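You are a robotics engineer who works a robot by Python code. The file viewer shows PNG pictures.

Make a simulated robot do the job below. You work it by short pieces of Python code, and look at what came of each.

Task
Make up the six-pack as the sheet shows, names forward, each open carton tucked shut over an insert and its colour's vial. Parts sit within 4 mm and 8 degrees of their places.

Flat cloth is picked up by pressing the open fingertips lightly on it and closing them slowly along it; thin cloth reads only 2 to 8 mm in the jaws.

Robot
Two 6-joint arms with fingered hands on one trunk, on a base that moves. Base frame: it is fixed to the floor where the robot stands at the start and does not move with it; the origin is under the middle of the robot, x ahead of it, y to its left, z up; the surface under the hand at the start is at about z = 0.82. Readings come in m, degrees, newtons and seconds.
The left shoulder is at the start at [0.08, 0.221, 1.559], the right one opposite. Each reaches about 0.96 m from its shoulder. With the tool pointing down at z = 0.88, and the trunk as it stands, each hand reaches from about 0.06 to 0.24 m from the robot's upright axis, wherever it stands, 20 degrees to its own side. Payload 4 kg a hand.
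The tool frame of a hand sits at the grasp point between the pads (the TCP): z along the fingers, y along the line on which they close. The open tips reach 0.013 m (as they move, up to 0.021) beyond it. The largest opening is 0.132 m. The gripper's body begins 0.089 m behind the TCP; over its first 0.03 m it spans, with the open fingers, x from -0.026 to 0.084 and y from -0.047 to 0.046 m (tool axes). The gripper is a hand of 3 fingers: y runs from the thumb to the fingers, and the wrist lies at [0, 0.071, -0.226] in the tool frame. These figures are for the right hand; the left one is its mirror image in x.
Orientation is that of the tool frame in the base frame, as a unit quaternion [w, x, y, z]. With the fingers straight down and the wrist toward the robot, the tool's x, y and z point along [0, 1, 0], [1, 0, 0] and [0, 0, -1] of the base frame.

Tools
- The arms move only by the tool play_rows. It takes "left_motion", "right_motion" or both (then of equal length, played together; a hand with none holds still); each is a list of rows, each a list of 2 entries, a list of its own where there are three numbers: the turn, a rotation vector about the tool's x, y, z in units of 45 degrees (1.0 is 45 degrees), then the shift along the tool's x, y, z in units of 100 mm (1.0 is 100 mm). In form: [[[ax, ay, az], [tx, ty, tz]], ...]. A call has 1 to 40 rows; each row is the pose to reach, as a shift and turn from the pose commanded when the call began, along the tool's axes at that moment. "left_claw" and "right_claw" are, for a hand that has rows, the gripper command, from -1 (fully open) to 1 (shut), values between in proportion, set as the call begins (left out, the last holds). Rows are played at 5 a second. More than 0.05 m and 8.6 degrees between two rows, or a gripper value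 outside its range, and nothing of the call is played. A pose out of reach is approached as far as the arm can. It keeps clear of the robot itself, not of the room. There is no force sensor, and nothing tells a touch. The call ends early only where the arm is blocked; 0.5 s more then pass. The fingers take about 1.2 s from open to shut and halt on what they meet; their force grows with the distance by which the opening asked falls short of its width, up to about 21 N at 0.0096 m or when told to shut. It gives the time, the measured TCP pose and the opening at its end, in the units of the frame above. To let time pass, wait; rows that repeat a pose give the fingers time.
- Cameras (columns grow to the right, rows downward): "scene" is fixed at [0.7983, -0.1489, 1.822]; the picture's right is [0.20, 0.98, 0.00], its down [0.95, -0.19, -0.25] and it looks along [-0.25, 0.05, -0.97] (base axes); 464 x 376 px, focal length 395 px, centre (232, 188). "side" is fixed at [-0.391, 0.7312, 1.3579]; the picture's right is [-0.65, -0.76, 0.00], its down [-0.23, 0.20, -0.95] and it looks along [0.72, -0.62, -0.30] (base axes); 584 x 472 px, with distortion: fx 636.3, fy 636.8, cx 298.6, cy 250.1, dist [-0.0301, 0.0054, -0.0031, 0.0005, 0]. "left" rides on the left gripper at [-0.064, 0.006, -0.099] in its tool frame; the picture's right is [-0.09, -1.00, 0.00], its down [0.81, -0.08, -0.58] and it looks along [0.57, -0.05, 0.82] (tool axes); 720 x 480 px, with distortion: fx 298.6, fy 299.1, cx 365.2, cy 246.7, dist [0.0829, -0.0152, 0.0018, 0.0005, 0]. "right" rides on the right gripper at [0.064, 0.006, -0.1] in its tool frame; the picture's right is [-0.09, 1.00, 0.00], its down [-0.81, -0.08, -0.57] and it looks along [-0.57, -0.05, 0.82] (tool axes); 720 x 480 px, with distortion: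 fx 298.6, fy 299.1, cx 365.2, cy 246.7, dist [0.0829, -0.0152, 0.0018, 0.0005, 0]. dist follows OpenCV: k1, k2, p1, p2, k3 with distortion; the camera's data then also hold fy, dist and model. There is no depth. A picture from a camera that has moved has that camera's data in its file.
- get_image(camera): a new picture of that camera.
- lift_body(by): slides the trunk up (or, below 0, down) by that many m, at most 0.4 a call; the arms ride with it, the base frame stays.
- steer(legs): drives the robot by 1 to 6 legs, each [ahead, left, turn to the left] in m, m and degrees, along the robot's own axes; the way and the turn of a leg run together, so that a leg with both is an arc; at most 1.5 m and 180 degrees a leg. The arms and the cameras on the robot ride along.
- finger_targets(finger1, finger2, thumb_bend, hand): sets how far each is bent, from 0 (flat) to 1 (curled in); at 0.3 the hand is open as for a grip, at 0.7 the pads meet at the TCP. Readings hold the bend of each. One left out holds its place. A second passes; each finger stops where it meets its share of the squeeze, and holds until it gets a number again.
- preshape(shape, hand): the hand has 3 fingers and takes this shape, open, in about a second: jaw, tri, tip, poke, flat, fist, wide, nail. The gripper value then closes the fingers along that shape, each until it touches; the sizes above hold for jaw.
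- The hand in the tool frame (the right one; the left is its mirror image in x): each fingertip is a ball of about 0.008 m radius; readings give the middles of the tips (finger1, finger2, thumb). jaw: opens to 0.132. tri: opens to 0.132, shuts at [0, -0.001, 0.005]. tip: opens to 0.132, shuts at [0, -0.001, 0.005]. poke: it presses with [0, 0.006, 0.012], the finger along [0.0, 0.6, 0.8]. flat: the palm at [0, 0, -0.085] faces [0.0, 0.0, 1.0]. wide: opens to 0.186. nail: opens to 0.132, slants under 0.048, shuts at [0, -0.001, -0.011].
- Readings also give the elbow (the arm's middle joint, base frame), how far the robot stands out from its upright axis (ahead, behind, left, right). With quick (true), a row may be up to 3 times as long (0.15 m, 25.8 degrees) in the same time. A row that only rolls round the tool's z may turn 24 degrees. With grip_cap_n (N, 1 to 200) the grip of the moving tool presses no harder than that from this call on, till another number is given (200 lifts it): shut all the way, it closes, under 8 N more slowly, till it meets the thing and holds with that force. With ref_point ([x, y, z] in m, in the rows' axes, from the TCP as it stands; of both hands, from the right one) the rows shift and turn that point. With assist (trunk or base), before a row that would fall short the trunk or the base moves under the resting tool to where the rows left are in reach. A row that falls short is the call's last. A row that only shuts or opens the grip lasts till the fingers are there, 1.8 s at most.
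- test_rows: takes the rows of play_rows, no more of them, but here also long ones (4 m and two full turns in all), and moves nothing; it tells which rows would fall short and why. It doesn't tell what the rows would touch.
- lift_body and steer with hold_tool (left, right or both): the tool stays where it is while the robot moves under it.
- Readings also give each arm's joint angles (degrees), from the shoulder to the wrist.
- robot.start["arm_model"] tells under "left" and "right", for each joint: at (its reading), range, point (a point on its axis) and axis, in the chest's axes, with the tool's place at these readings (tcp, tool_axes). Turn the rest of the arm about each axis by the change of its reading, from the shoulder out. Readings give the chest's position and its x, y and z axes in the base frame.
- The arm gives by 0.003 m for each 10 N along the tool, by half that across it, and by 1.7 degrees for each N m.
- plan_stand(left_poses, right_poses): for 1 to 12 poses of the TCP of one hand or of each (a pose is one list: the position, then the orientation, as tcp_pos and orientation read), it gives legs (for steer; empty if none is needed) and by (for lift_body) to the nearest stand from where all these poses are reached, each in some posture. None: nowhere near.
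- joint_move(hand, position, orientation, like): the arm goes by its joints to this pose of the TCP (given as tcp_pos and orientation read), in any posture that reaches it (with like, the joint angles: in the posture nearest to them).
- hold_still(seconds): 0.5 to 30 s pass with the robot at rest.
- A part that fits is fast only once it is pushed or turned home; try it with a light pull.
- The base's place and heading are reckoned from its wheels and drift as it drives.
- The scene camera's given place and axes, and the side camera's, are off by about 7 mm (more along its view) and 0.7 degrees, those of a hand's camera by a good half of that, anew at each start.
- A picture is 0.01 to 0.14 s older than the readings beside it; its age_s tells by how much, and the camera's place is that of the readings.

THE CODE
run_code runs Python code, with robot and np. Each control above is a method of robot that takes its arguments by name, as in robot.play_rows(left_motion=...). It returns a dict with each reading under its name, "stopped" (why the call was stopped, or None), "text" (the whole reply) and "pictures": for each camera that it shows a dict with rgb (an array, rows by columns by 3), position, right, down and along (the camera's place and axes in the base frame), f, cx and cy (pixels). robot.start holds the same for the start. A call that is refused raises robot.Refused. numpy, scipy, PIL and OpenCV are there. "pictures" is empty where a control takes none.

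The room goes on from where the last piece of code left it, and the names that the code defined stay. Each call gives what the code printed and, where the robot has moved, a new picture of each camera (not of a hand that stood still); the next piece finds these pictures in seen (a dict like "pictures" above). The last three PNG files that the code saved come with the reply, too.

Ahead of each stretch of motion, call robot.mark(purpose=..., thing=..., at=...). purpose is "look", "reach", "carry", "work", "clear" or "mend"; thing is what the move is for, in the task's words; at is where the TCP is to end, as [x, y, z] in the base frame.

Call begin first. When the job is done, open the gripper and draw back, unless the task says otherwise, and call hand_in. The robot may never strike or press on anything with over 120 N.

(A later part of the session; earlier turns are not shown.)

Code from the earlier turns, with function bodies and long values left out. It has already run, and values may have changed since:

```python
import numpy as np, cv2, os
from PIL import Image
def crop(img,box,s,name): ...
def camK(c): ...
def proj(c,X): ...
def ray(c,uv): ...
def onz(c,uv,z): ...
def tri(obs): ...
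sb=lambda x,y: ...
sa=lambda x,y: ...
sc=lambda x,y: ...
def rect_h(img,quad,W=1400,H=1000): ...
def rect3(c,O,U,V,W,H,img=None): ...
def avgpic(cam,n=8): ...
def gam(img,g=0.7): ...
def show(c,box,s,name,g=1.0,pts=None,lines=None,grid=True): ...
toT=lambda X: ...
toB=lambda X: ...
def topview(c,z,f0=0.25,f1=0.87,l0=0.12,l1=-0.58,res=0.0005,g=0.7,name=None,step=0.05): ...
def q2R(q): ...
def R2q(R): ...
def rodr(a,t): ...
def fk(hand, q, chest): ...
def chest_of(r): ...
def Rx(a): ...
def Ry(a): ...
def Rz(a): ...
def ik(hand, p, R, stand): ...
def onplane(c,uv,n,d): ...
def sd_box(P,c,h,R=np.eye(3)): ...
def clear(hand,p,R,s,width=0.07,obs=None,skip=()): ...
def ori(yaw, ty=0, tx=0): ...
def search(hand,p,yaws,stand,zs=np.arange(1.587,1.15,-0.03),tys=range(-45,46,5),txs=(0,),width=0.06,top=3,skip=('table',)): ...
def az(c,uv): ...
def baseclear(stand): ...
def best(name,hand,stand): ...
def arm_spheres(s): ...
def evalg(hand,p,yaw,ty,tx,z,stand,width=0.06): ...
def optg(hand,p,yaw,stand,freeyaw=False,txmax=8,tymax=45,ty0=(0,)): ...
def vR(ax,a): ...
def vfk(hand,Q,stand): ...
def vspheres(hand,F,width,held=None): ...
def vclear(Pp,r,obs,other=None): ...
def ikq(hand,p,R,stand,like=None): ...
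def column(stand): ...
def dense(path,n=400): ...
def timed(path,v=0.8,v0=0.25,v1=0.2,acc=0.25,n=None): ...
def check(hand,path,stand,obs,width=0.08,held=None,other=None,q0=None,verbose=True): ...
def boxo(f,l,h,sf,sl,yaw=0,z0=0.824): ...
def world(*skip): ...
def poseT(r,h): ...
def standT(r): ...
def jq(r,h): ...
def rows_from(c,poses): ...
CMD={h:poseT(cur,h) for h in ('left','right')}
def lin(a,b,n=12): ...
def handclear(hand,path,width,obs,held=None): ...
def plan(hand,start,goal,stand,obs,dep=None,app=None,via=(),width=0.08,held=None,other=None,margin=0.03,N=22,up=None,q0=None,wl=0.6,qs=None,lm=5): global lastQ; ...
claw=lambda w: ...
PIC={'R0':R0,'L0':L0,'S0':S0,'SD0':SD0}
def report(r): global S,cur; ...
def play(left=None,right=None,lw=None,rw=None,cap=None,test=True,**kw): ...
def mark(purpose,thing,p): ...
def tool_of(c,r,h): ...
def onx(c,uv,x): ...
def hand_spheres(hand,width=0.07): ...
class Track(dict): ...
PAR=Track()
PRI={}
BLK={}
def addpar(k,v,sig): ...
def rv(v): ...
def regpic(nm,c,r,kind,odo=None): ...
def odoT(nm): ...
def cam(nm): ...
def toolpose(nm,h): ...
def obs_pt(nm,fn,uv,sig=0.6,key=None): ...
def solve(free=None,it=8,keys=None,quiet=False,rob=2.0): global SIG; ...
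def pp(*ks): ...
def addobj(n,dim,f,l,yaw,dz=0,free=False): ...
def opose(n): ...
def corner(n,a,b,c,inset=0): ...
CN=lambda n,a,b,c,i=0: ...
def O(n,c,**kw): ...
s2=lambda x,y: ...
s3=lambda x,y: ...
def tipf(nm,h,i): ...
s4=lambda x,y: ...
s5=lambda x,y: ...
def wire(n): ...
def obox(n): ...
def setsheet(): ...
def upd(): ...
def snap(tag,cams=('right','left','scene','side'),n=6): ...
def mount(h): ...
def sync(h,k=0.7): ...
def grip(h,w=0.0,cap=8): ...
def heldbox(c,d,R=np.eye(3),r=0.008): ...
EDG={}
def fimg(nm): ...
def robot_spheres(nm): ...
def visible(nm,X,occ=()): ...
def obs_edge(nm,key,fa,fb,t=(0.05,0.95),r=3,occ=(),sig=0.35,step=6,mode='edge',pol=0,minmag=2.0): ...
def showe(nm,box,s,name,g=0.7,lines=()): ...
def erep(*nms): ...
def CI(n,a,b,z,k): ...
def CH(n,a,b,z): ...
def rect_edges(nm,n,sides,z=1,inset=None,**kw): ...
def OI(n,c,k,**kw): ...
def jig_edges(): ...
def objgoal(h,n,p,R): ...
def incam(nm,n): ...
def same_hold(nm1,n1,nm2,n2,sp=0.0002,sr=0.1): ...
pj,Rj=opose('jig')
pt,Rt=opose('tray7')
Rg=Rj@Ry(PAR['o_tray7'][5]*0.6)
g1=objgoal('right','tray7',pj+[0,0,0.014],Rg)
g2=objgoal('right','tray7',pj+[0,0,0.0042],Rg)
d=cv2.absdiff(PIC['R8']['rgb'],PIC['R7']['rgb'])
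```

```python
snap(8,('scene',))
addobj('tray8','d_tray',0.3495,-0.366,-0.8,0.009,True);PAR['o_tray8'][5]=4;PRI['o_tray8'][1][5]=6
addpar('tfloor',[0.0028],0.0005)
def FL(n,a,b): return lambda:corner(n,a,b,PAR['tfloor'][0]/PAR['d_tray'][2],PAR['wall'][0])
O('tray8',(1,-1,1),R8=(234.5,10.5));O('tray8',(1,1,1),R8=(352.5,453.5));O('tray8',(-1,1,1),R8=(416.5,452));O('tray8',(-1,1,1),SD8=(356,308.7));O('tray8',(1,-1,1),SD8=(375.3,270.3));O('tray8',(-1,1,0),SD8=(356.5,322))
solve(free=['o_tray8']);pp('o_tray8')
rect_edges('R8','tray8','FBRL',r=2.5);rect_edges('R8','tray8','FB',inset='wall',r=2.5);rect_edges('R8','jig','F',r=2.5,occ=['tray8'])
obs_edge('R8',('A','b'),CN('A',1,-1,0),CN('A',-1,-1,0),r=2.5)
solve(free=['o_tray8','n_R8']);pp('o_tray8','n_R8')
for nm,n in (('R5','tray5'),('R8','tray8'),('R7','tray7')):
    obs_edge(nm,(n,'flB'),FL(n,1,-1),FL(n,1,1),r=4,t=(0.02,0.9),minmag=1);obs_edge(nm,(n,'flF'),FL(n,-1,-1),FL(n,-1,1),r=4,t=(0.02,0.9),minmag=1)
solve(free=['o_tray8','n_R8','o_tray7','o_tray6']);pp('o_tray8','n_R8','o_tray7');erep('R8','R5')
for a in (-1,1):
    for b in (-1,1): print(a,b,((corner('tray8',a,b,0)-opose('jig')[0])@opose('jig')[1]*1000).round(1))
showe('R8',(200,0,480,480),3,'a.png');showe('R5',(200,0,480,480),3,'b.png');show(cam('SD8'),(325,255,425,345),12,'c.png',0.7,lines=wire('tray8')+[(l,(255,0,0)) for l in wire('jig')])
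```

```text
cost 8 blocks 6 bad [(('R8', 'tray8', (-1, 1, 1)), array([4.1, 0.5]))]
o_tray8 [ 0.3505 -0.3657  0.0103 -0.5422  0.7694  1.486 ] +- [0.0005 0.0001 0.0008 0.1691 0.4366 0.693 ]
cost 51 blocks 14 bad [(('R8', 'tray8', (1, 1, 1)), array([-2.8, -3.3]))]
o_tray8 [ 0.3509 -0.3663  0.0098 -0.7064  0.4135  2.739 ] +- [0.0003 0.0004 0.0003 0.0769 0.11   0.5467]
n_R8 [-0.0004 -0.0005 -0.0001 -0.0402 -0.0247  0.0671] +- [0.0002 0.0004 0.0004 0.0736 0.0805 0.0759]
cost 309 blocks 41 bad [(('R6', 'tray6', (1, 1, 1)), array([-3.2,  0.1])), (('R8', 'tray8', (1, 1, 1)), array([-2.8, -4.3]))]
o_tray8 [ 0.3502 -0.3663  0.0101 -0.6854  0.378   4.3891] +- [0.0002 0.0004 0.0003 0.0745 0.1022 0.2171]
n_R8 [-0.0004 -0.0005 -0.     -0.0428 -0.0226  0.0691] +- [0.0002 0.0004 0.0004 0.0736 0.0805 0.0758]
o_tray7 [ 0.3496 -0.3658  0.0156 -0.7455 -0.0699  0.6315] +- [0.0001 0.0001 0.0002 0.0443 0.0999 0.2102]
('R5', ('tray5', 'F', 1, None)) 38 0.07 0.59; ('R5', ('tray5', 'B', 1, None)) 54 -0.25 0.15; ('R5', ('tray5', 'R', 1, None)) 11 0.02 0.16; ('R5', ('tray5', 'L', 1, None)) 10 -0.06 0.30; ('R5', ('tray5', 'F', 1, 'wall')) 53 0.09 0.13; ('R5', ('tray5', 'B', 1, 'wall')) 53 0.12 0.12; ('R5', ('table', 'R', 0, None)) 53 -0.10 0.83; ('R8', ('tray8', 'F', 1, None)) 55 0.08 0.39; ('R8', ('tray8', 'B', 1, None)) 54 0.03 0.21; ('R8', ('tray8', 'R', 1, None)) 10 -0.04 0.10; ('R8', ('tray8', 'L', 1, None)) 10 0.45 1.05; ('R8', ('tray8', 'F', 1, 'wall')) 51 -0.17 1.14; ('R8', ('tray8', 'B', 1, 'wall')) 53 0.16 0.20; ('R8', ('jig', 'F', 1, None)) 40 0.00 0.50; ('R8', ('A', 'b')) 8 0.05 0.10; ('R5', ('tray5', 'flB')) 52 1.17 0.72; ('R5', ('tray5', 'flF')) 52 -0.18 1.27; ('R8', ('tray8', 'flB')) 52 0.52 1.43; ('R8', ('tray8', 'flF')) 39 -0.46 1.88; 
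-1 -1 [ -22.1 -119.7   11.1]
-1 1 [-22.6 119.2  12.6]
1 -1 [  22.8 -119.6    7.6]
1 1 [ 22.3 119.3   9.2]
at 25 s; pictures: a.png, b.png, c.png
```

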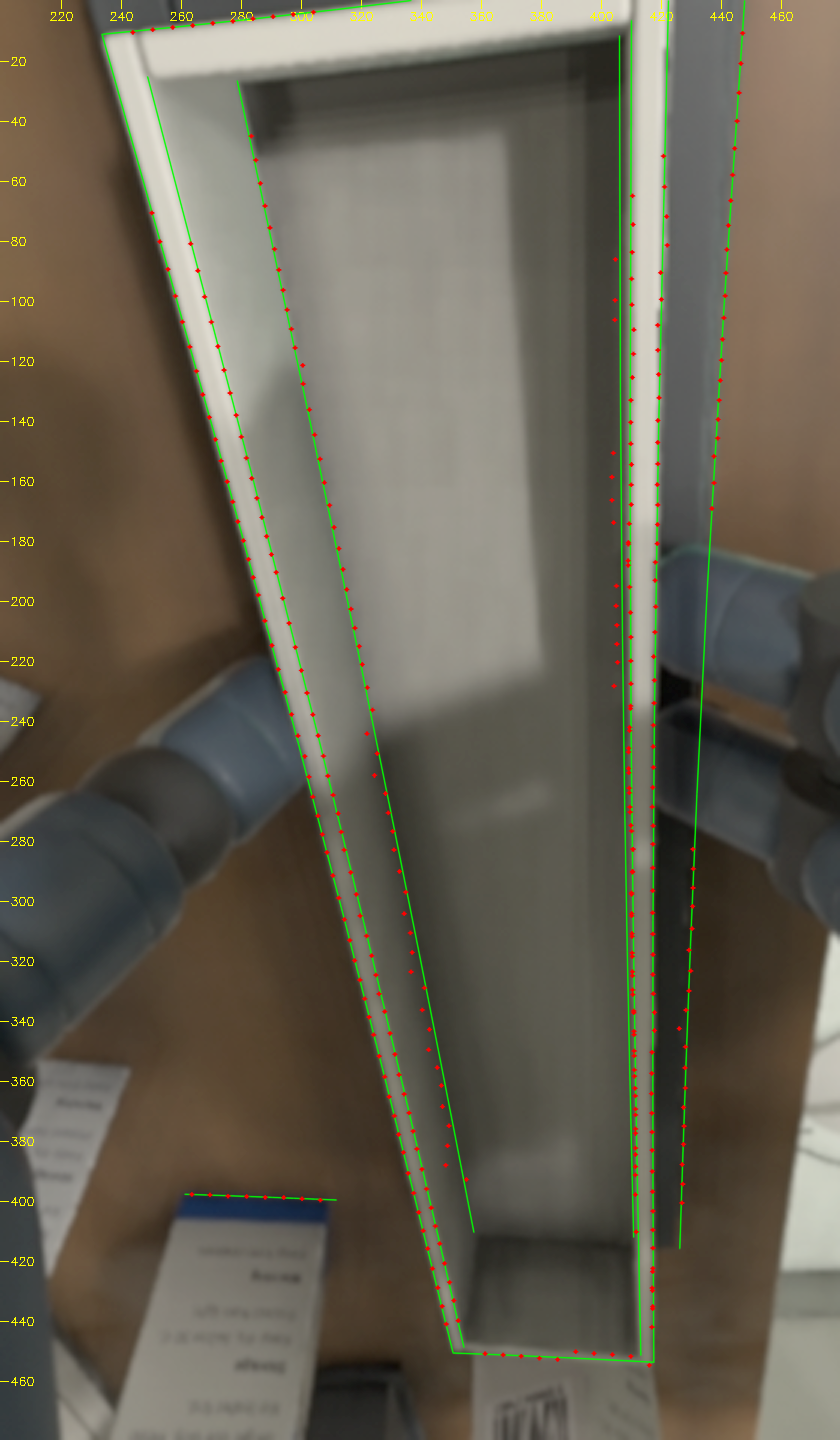

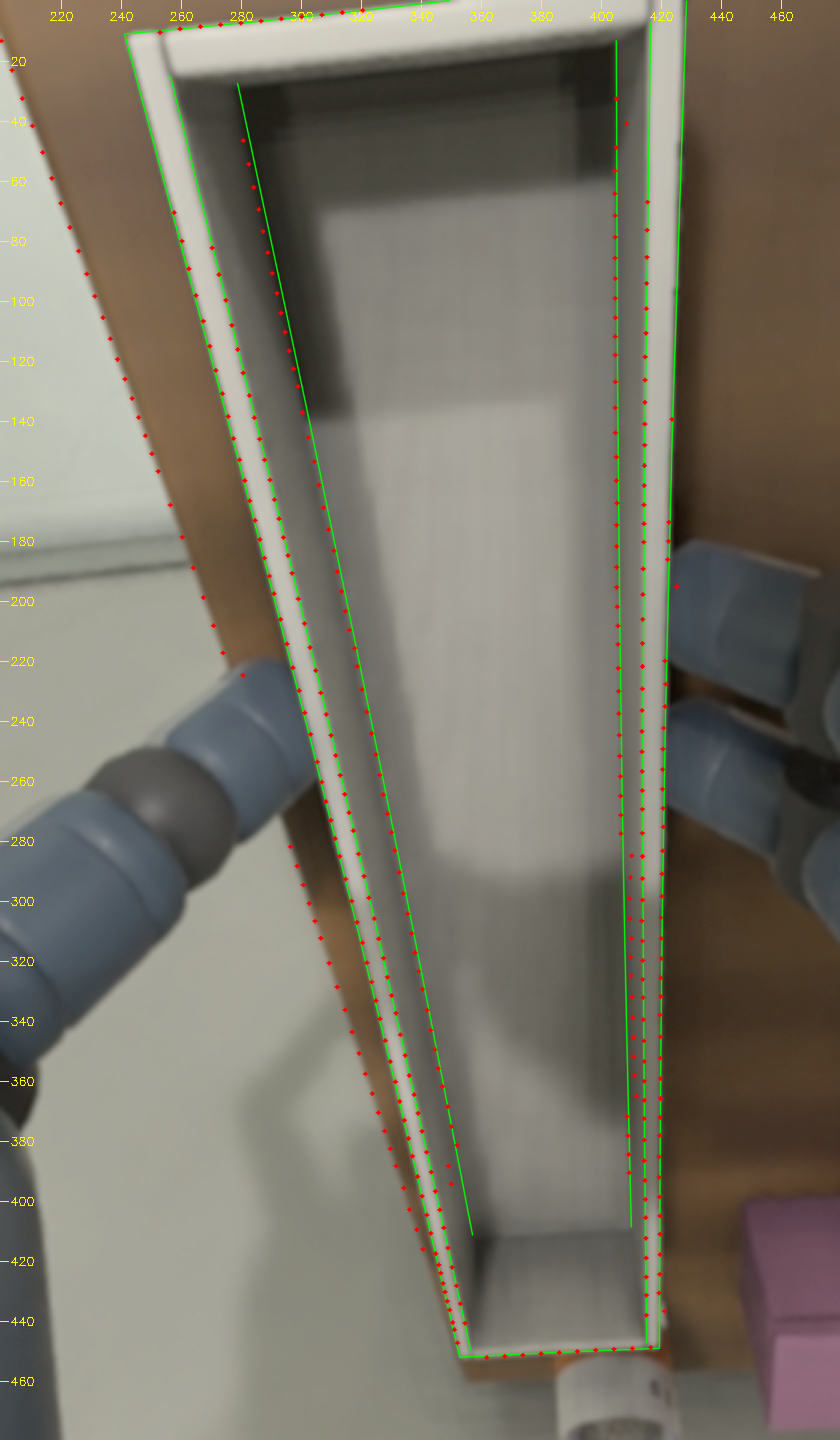

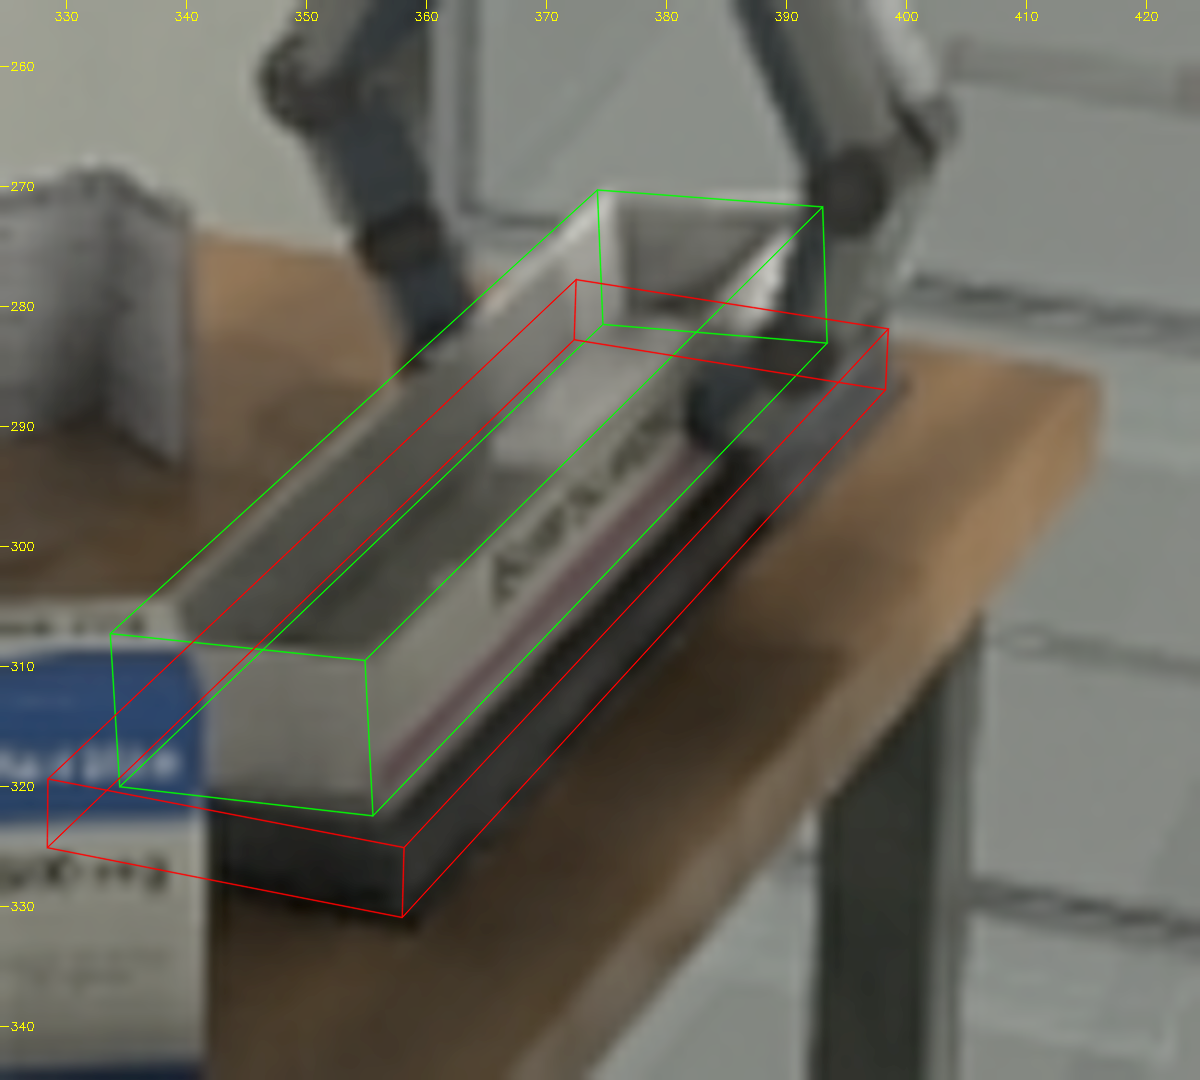

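```python
p0,Rc=CMD['right']
mark('mend','tray',p0+[0.0015,0,0])
r=play(right=[(p0+[0.0005,0,0.003],Rc),(p0+[0.002,0,0.003],Rc),(p0+[0.002,0,0.001],Rc),(p0+[0.0015,0,0.0],Rc)])
snap(9,('right','side'))
show(cam('SD9'),(325,255,425,345),12,'a.png',0.7)
```

```text
t 26.0 stopped None stand [  0.0668  -0.2351 -23.8      1.5591]
  left [ 0.668  -0.2168  1.1738] err mm [-2.2  0.5  1.9] deg [0. 0. 0.] w 0.069 q [ -11.5    4.6  120.4  -56.8 -108.8  -70.6]
  right [ 0.3502 -0.4139  0.8497] err mm [-1.1  0.2 -1. ] deg [-0.18  0.34 -0.04] w 0.0416 q [ -38.1  -19.    95.8  -15.   -38.7 -156.7]
at 26 s; pictures: scene, side, a.png
```

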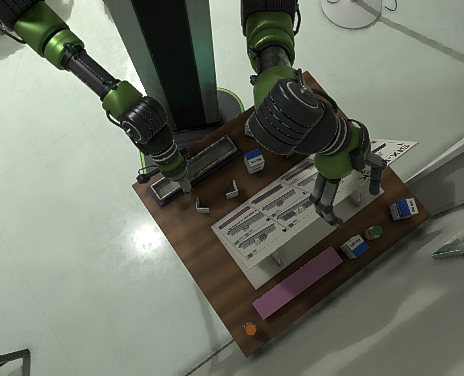

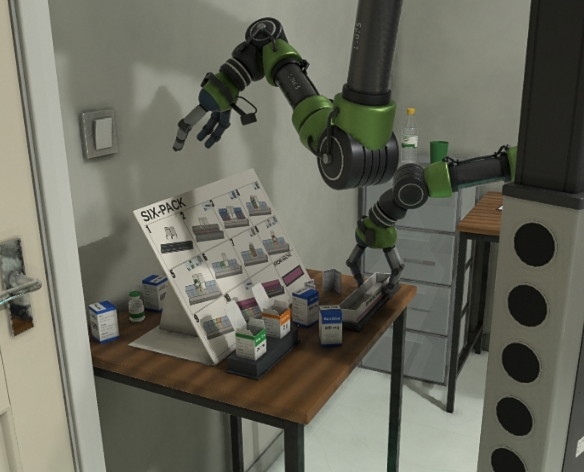

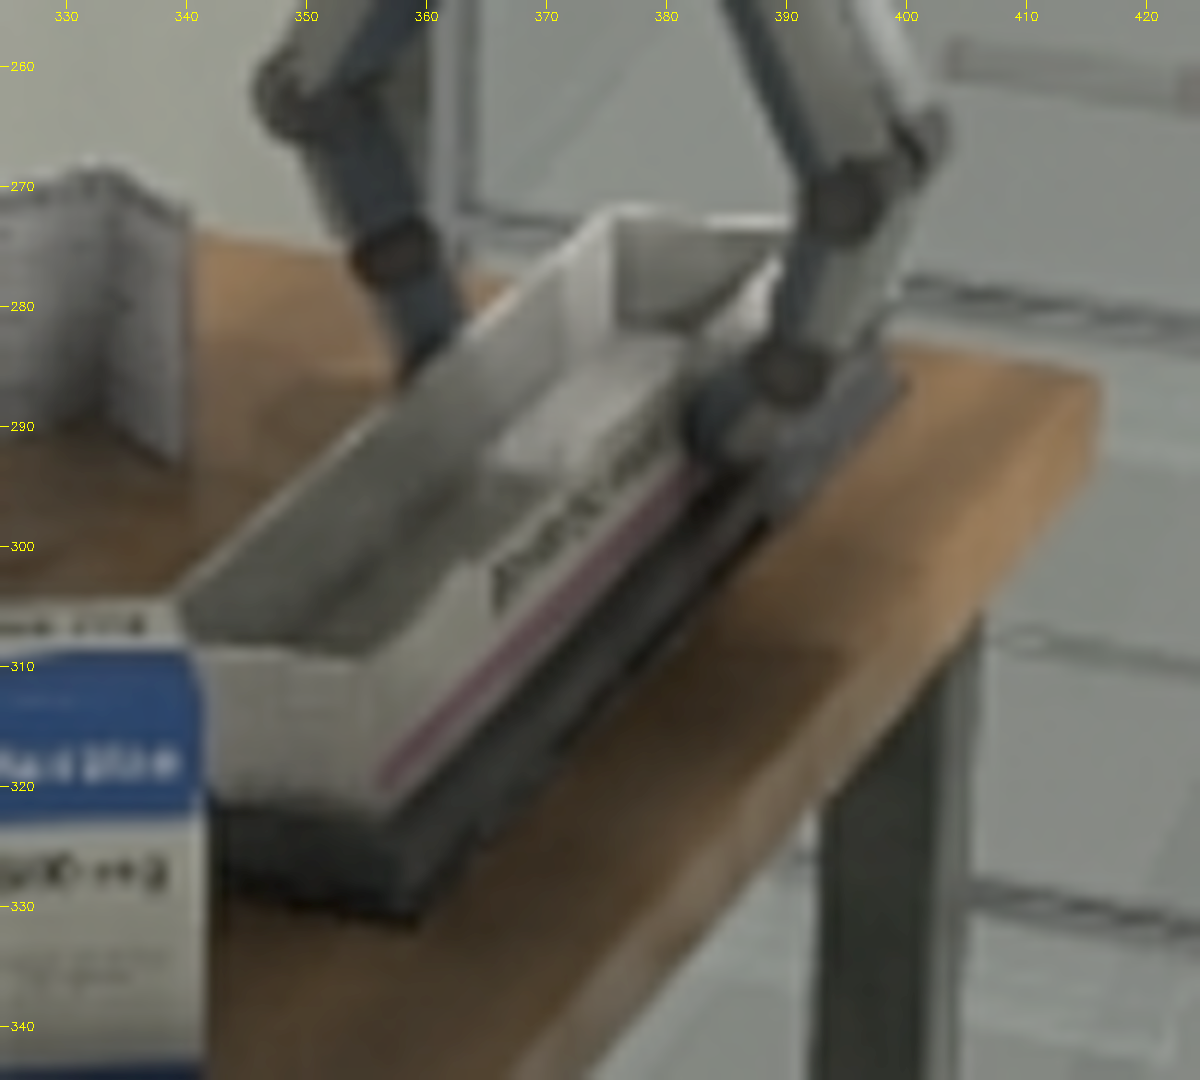

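```python
snap(9,('scene',))
for k in list(BLK):
    if len(k)==2 and isinstance(k[1],tuple) and k[1][-1] in('flB','flF'): BLK.pop(k);EDG.pop(k)
addobj('tray9','d_tray',0.3505,-0.3655,-0.7,0.008,True);PAR['o_tray9'][4:]=[1.3,2.5];PRI['o_tray9'][1][5]=6
show(cam('R9'),(215,0,465,130),6,'a.png',0.6)
show(cam('R9'),(300,360,460,480),8,'b.png',0.5)
A_=show(cam('S9'),(205,122,250,167),16,None,0.5);B_=show(cam('S6'),(205,122,250,167),16,None,0.5)
C_=show(cam('S9'),(135,167,180,212),16,None,0.5);D_=show(cam('S6'),(135,167,180,212),16,None,0.5)
Image.fromarray(np.r_[np.c_[A_.transpose(2,0,1),B_.transpose(2,0,1)].transpose(1,2,0),np.c_[C_.transpose(2,0,1),D_.transpose(2,0,1)].transpose(1,2,0)]).save('c.png')
```

```text
at 26 s; pictures: a.png, b.png, c.png
```

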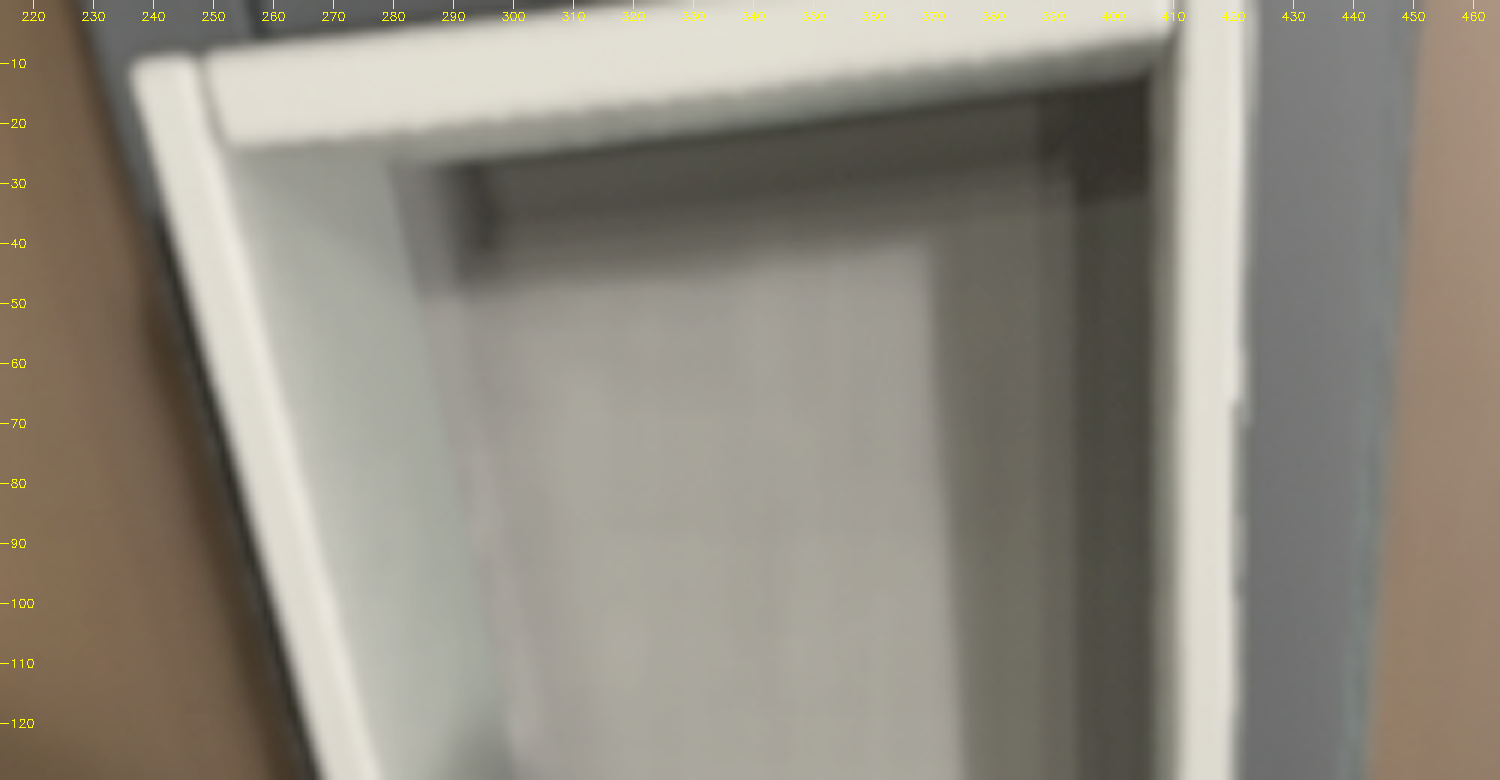

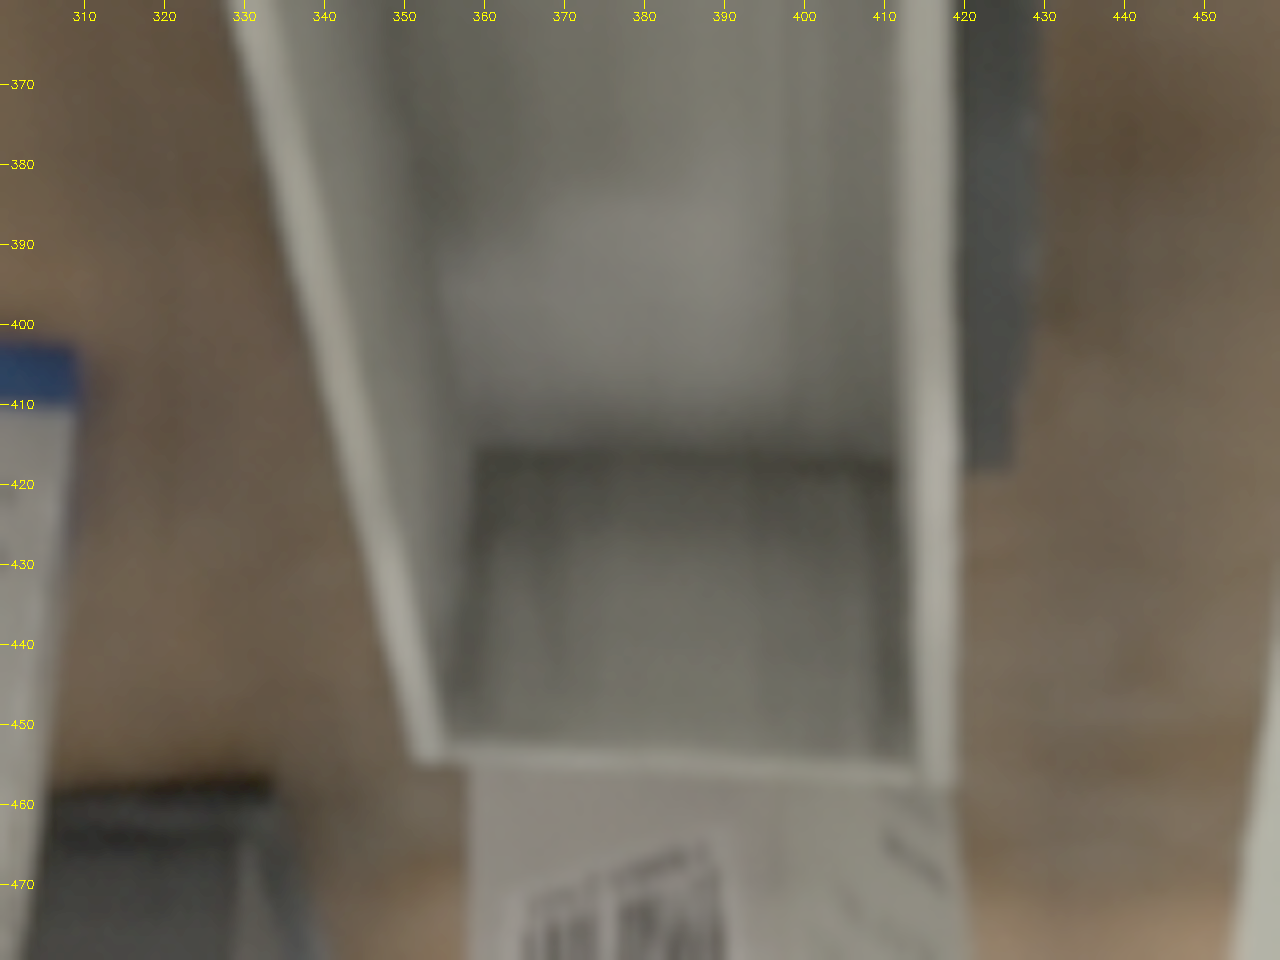

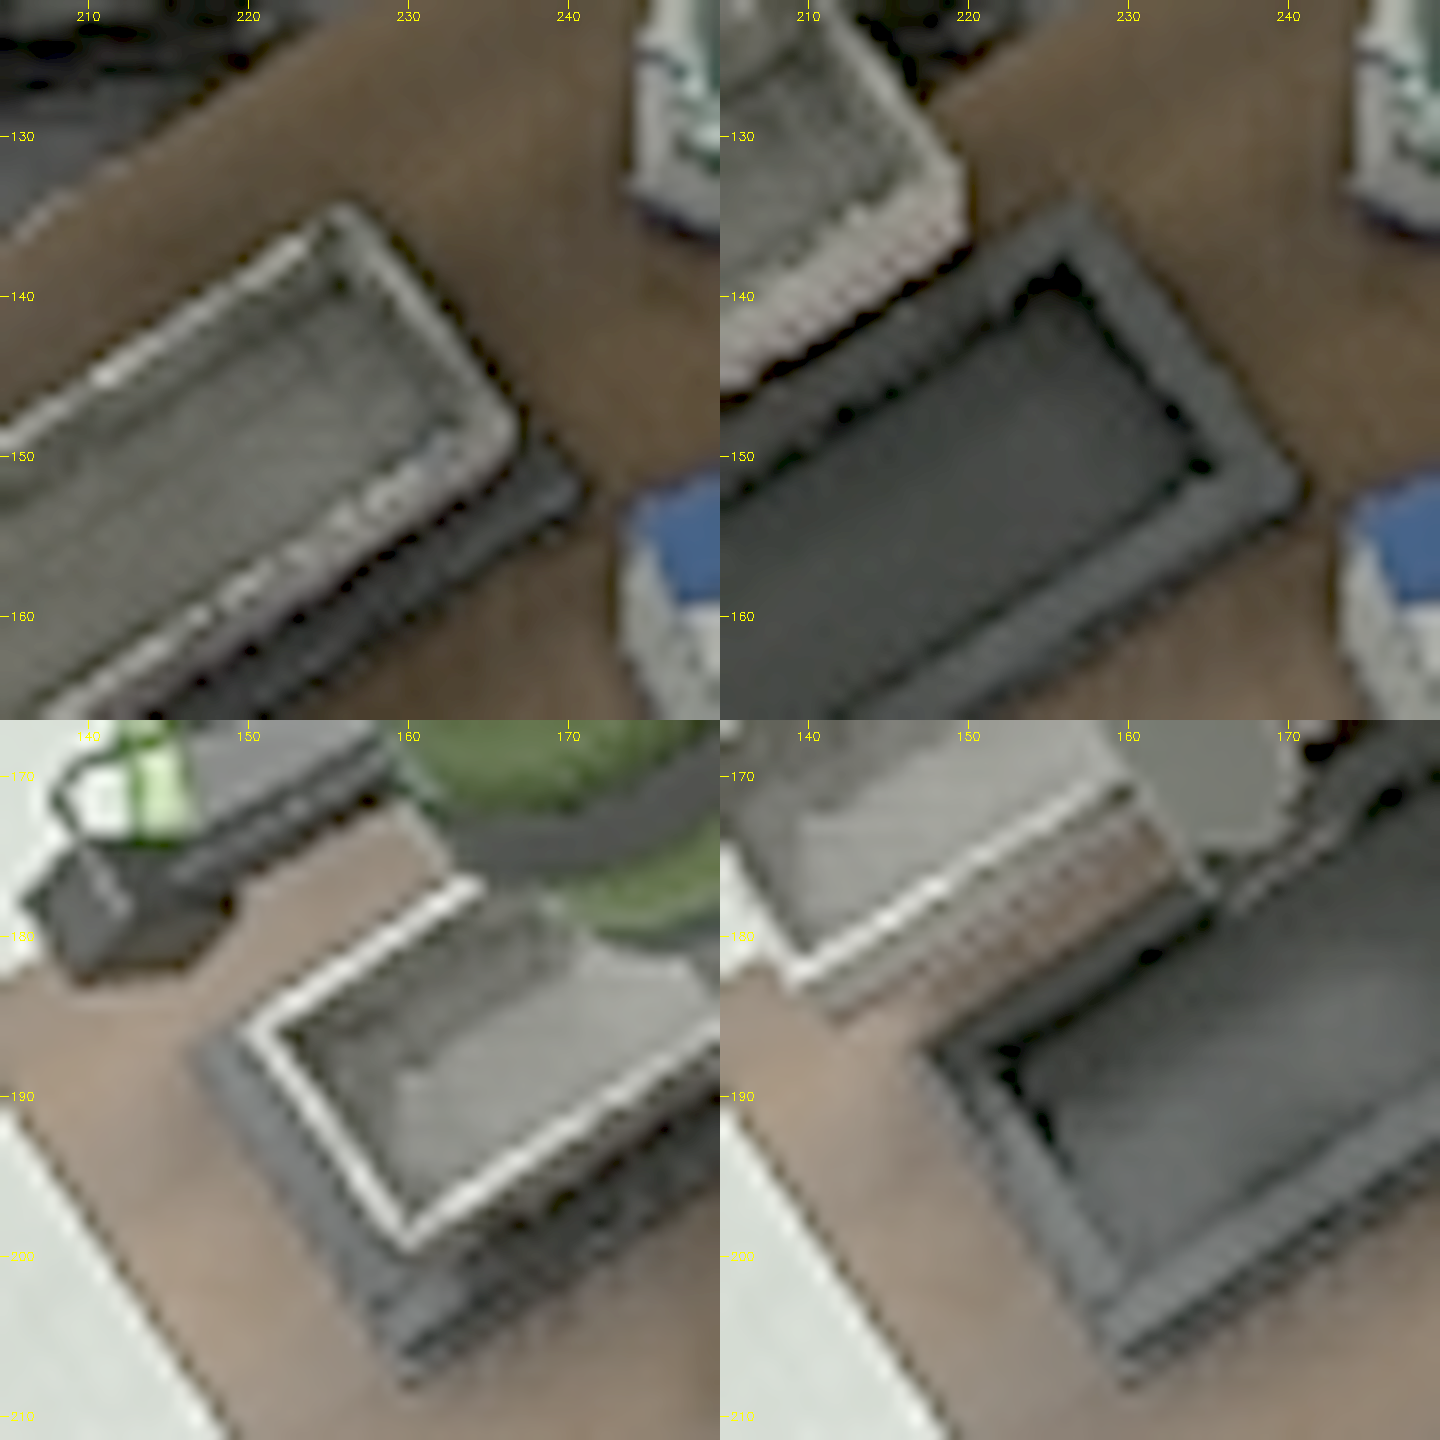

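```python
O('tray9',(1,-1,1),R9=(235.8,9));O('tray9',(1,1,1),R9=(351.3,455.2));O('tray9',(-1,1,1),R9=(419,458.5));O('jig',(-1,1,1),R9=(426,418.5));O('A',(-1,-1,0),R9=(309,402.5))
for k in [('R8','tray8',(1,1,1)),('R8','tray8',(-1,1,1)),('R6','tray6',(1,1,1)),('R8',('tray8','F',1,'wall')),('R8',('tray8','L',1,None)),('R6',('tray6','L',1,None))]: BLK.pop(k,None);EDG.pop(k,None)
solve(free=['o_tray9','n_R9'],quiet=True)
rect_edges('R9','tray9','BRL',r=2);rect_edges('R9','tray9','F',r=2,pol=0);rect_edges('R9','tray9','FBR',inset='wall',r=2);rect_edges('R9','jig','FB',r=3,occ=['tray9'],t=(0,0.6))
obs_edge('R9',('A','b'),CN('A',1,-1,0),CN('A',-1,-1,0),r=2.5,t=(0.1,0.9))
obs_edge('R9',('tray9','flL'),FL('tray9',1,1),FL('tray9',-1,1),r=3,minmag=1);obs_edge('R5',('tray5','flL'),FL('tray5',1,1),FL('tray5',-1,1),r=3,minmag=1)
obs_edge('R9',('tray9','flR'),FL('tray9',1,-1),FL('tray9',-1,-1),r=4,minmag=1,t=(0.2,0.9));obs_edge('R5',('tray5','flR'),FL('tray5',1,-1),FL('tray5',-1,-1),r=4,minmag=1,t=(0.2,0.9))
rect_edges('S9','tray9','FBLR',inset='mid',mode='ridge',r=1.2)
rect_edges('S6','jig','LR',r=1.2)
solve();pp('o_tray9','n_R9','o_jig','d_jig','d_tray','tfloor','rim');erep('R9','S9','S6','S7')
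for a in (-1,1):
    for b in (-1,1): print(a,b,((corner('tray9',a,b,0)-opose('jig')[0])@opose('jig')[1]*1000).round(1))
print(PAR['d_jig']/2-PAR['rim'][0])
J=[([corner('jig',a,b,1,PAR['rim'][0]) for a,b in ((-1,-1),(-1,1),(1,1),(1,-1),(-1,-1))],(0,200,255))]
showe('R9',(215,0,465,130),6,'a.png',lines=J);showe('R9',(300,360,460,480),8,'b.png',lines=J);showe('S9',(135,125,250,212),12,'c.png',lines=J)
```

```text
cost 485 blocks 290 bad [(('SD0', 'A', (-1, 1, 1)), array([1.3, 3.3])), (('L0', 'A', (1, -1, 1)), array([3.3, 0.3])), (('L0', 'B', (1, 1, 0)), array([-3.4, -0.4])), (('R0', 'tray', (1, 1, 1)), array([-1.9,  2.3])), (('R6', 'tray6', (1, -1, 1), 'wall'), array([-2.7, -1.2])), (('R6', ('jig', 'floor')), 2.1)]
o_tray9 [ 0.3488 -0.366   0.0115 -1.2865 -0.0389  4.0255] +- [0.0006 0.0005 0.0003 0.1619 0.1156 0.4   ]
n_R9 [ 0.0004  0.0005  0.0003  0.0388 -0.025  -0.0647] +- [0.0003 0.0004 0.0004 0.079  0.0836 0.0784]
o_jig [ 0.3504 -0.3662  0.     -0.8178  0.      0.    ] +- [0.0005 0.0005 0.     0.1507 0.     0.    ]
d_jig [0.0628 0.2562 0.0126] +- [0.0003 0.0007 0.0003]
d_tray [0.0451 0.2387 0.0273] +- [0.0001 0.0005 0.0002]
tfloor [0.0031] +- [0.0002]
rim [0.0079] +- [0.0001]
('S6', ('jig', 'F', 1, 'rim')) 24 0.04 0.22; ('S6', ('jig', 'B', 1, 'rim')) 25 -0.03 0.08; ('S6', ('jig', 'R', 1, 'rim')) 5 0.05 0.17; ('S6', ('jig', 'L', 1, 'rim')) 5 -0.01 0.10; ('S6', ('table', 'R', 0, None)) 53 0.29 0.11; ('S6', ('table', 'B', 0, None)) 64 0.10 0.25; ('S7', ('tray7', 'F', 1, 'mid')) 16 -0.58 0.25; ('S7', ('tray7', 'B', 1, 'mid')) 15 -0.08 0.75; ('S7', ('tray7', 'L', 1, 'mid')) 5 0.12 0.04; ('S7', ('tray7', 'R', 1, 'mid')) 5 0.11 0.06; ('S6', ('tray6', 'F', 1, 'mid')) 14 0.07 0.36; ('S6', ('tray6', 'B', 1, 'mid')) 14 0.04 0.46; ('S6', ('tray6', 'L', 1, 'mid')) 5 0.09 0.07; ('R9',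 ('tray9', 'B', 1, None)) 54 -0.20 0.32; ('R9', ('tray9', 'R', 1, None)) 9 -0.18 0.32; ('R9', ('tray9', 'L', 1, None)) 10 0.11 0.10; ('R9', ('tray9', 'F', 1, None)) 21 0.17 1.08; ('R9', ('tray9', 'F', 1, 'wall')) 29 -0.03 1.32; ('R9', ('tray9', 'B', 1, 'wall')) 53 0.13 0.44; ('R9', ('tray9', 'R', 1, 'wall')) 25 0.84 0.64; ('R9', ('jig', 'F', 1, None)) 26 -0.11 1.17; ('R9', ('A', 'b')) 7 -0.06 0.09; ('R9', ('tray9', 'flL')) 7 -0.22 0.98; ('R9', ('tray9', 'flR')) 16 0.79 0.45; ('S9', ('tray9', 'F', 1, 'mid')) 14 0.50 0.29; ('S9', ('tray9', 'B', 1, 'mid')) 18 0.48 0.22; ('S9', ('tray9', 'L', 1, 'mid')) 5 0.12 0.11; ('S9', ('tray9', 'R', 1, 'mid')) 5 -0.30 0.09; ('S6', ('jig', 'L', 1, None)) 7 0.02 0.08; ('S6', ('jig', 'R', 1, None)) 7 0.05 0.78; 
-1 -1 [ -25.  -119.    13.1]
-1 1 [-23.1 119.6  13. ]
1 -1 [  19.9 -119.4   10. ]
1 1 [ 21.9 119.3   9.8]
[ 0.0235  0.1202 -0.0016]
at 26 s; pictures: a.png, b.png, c.png
```

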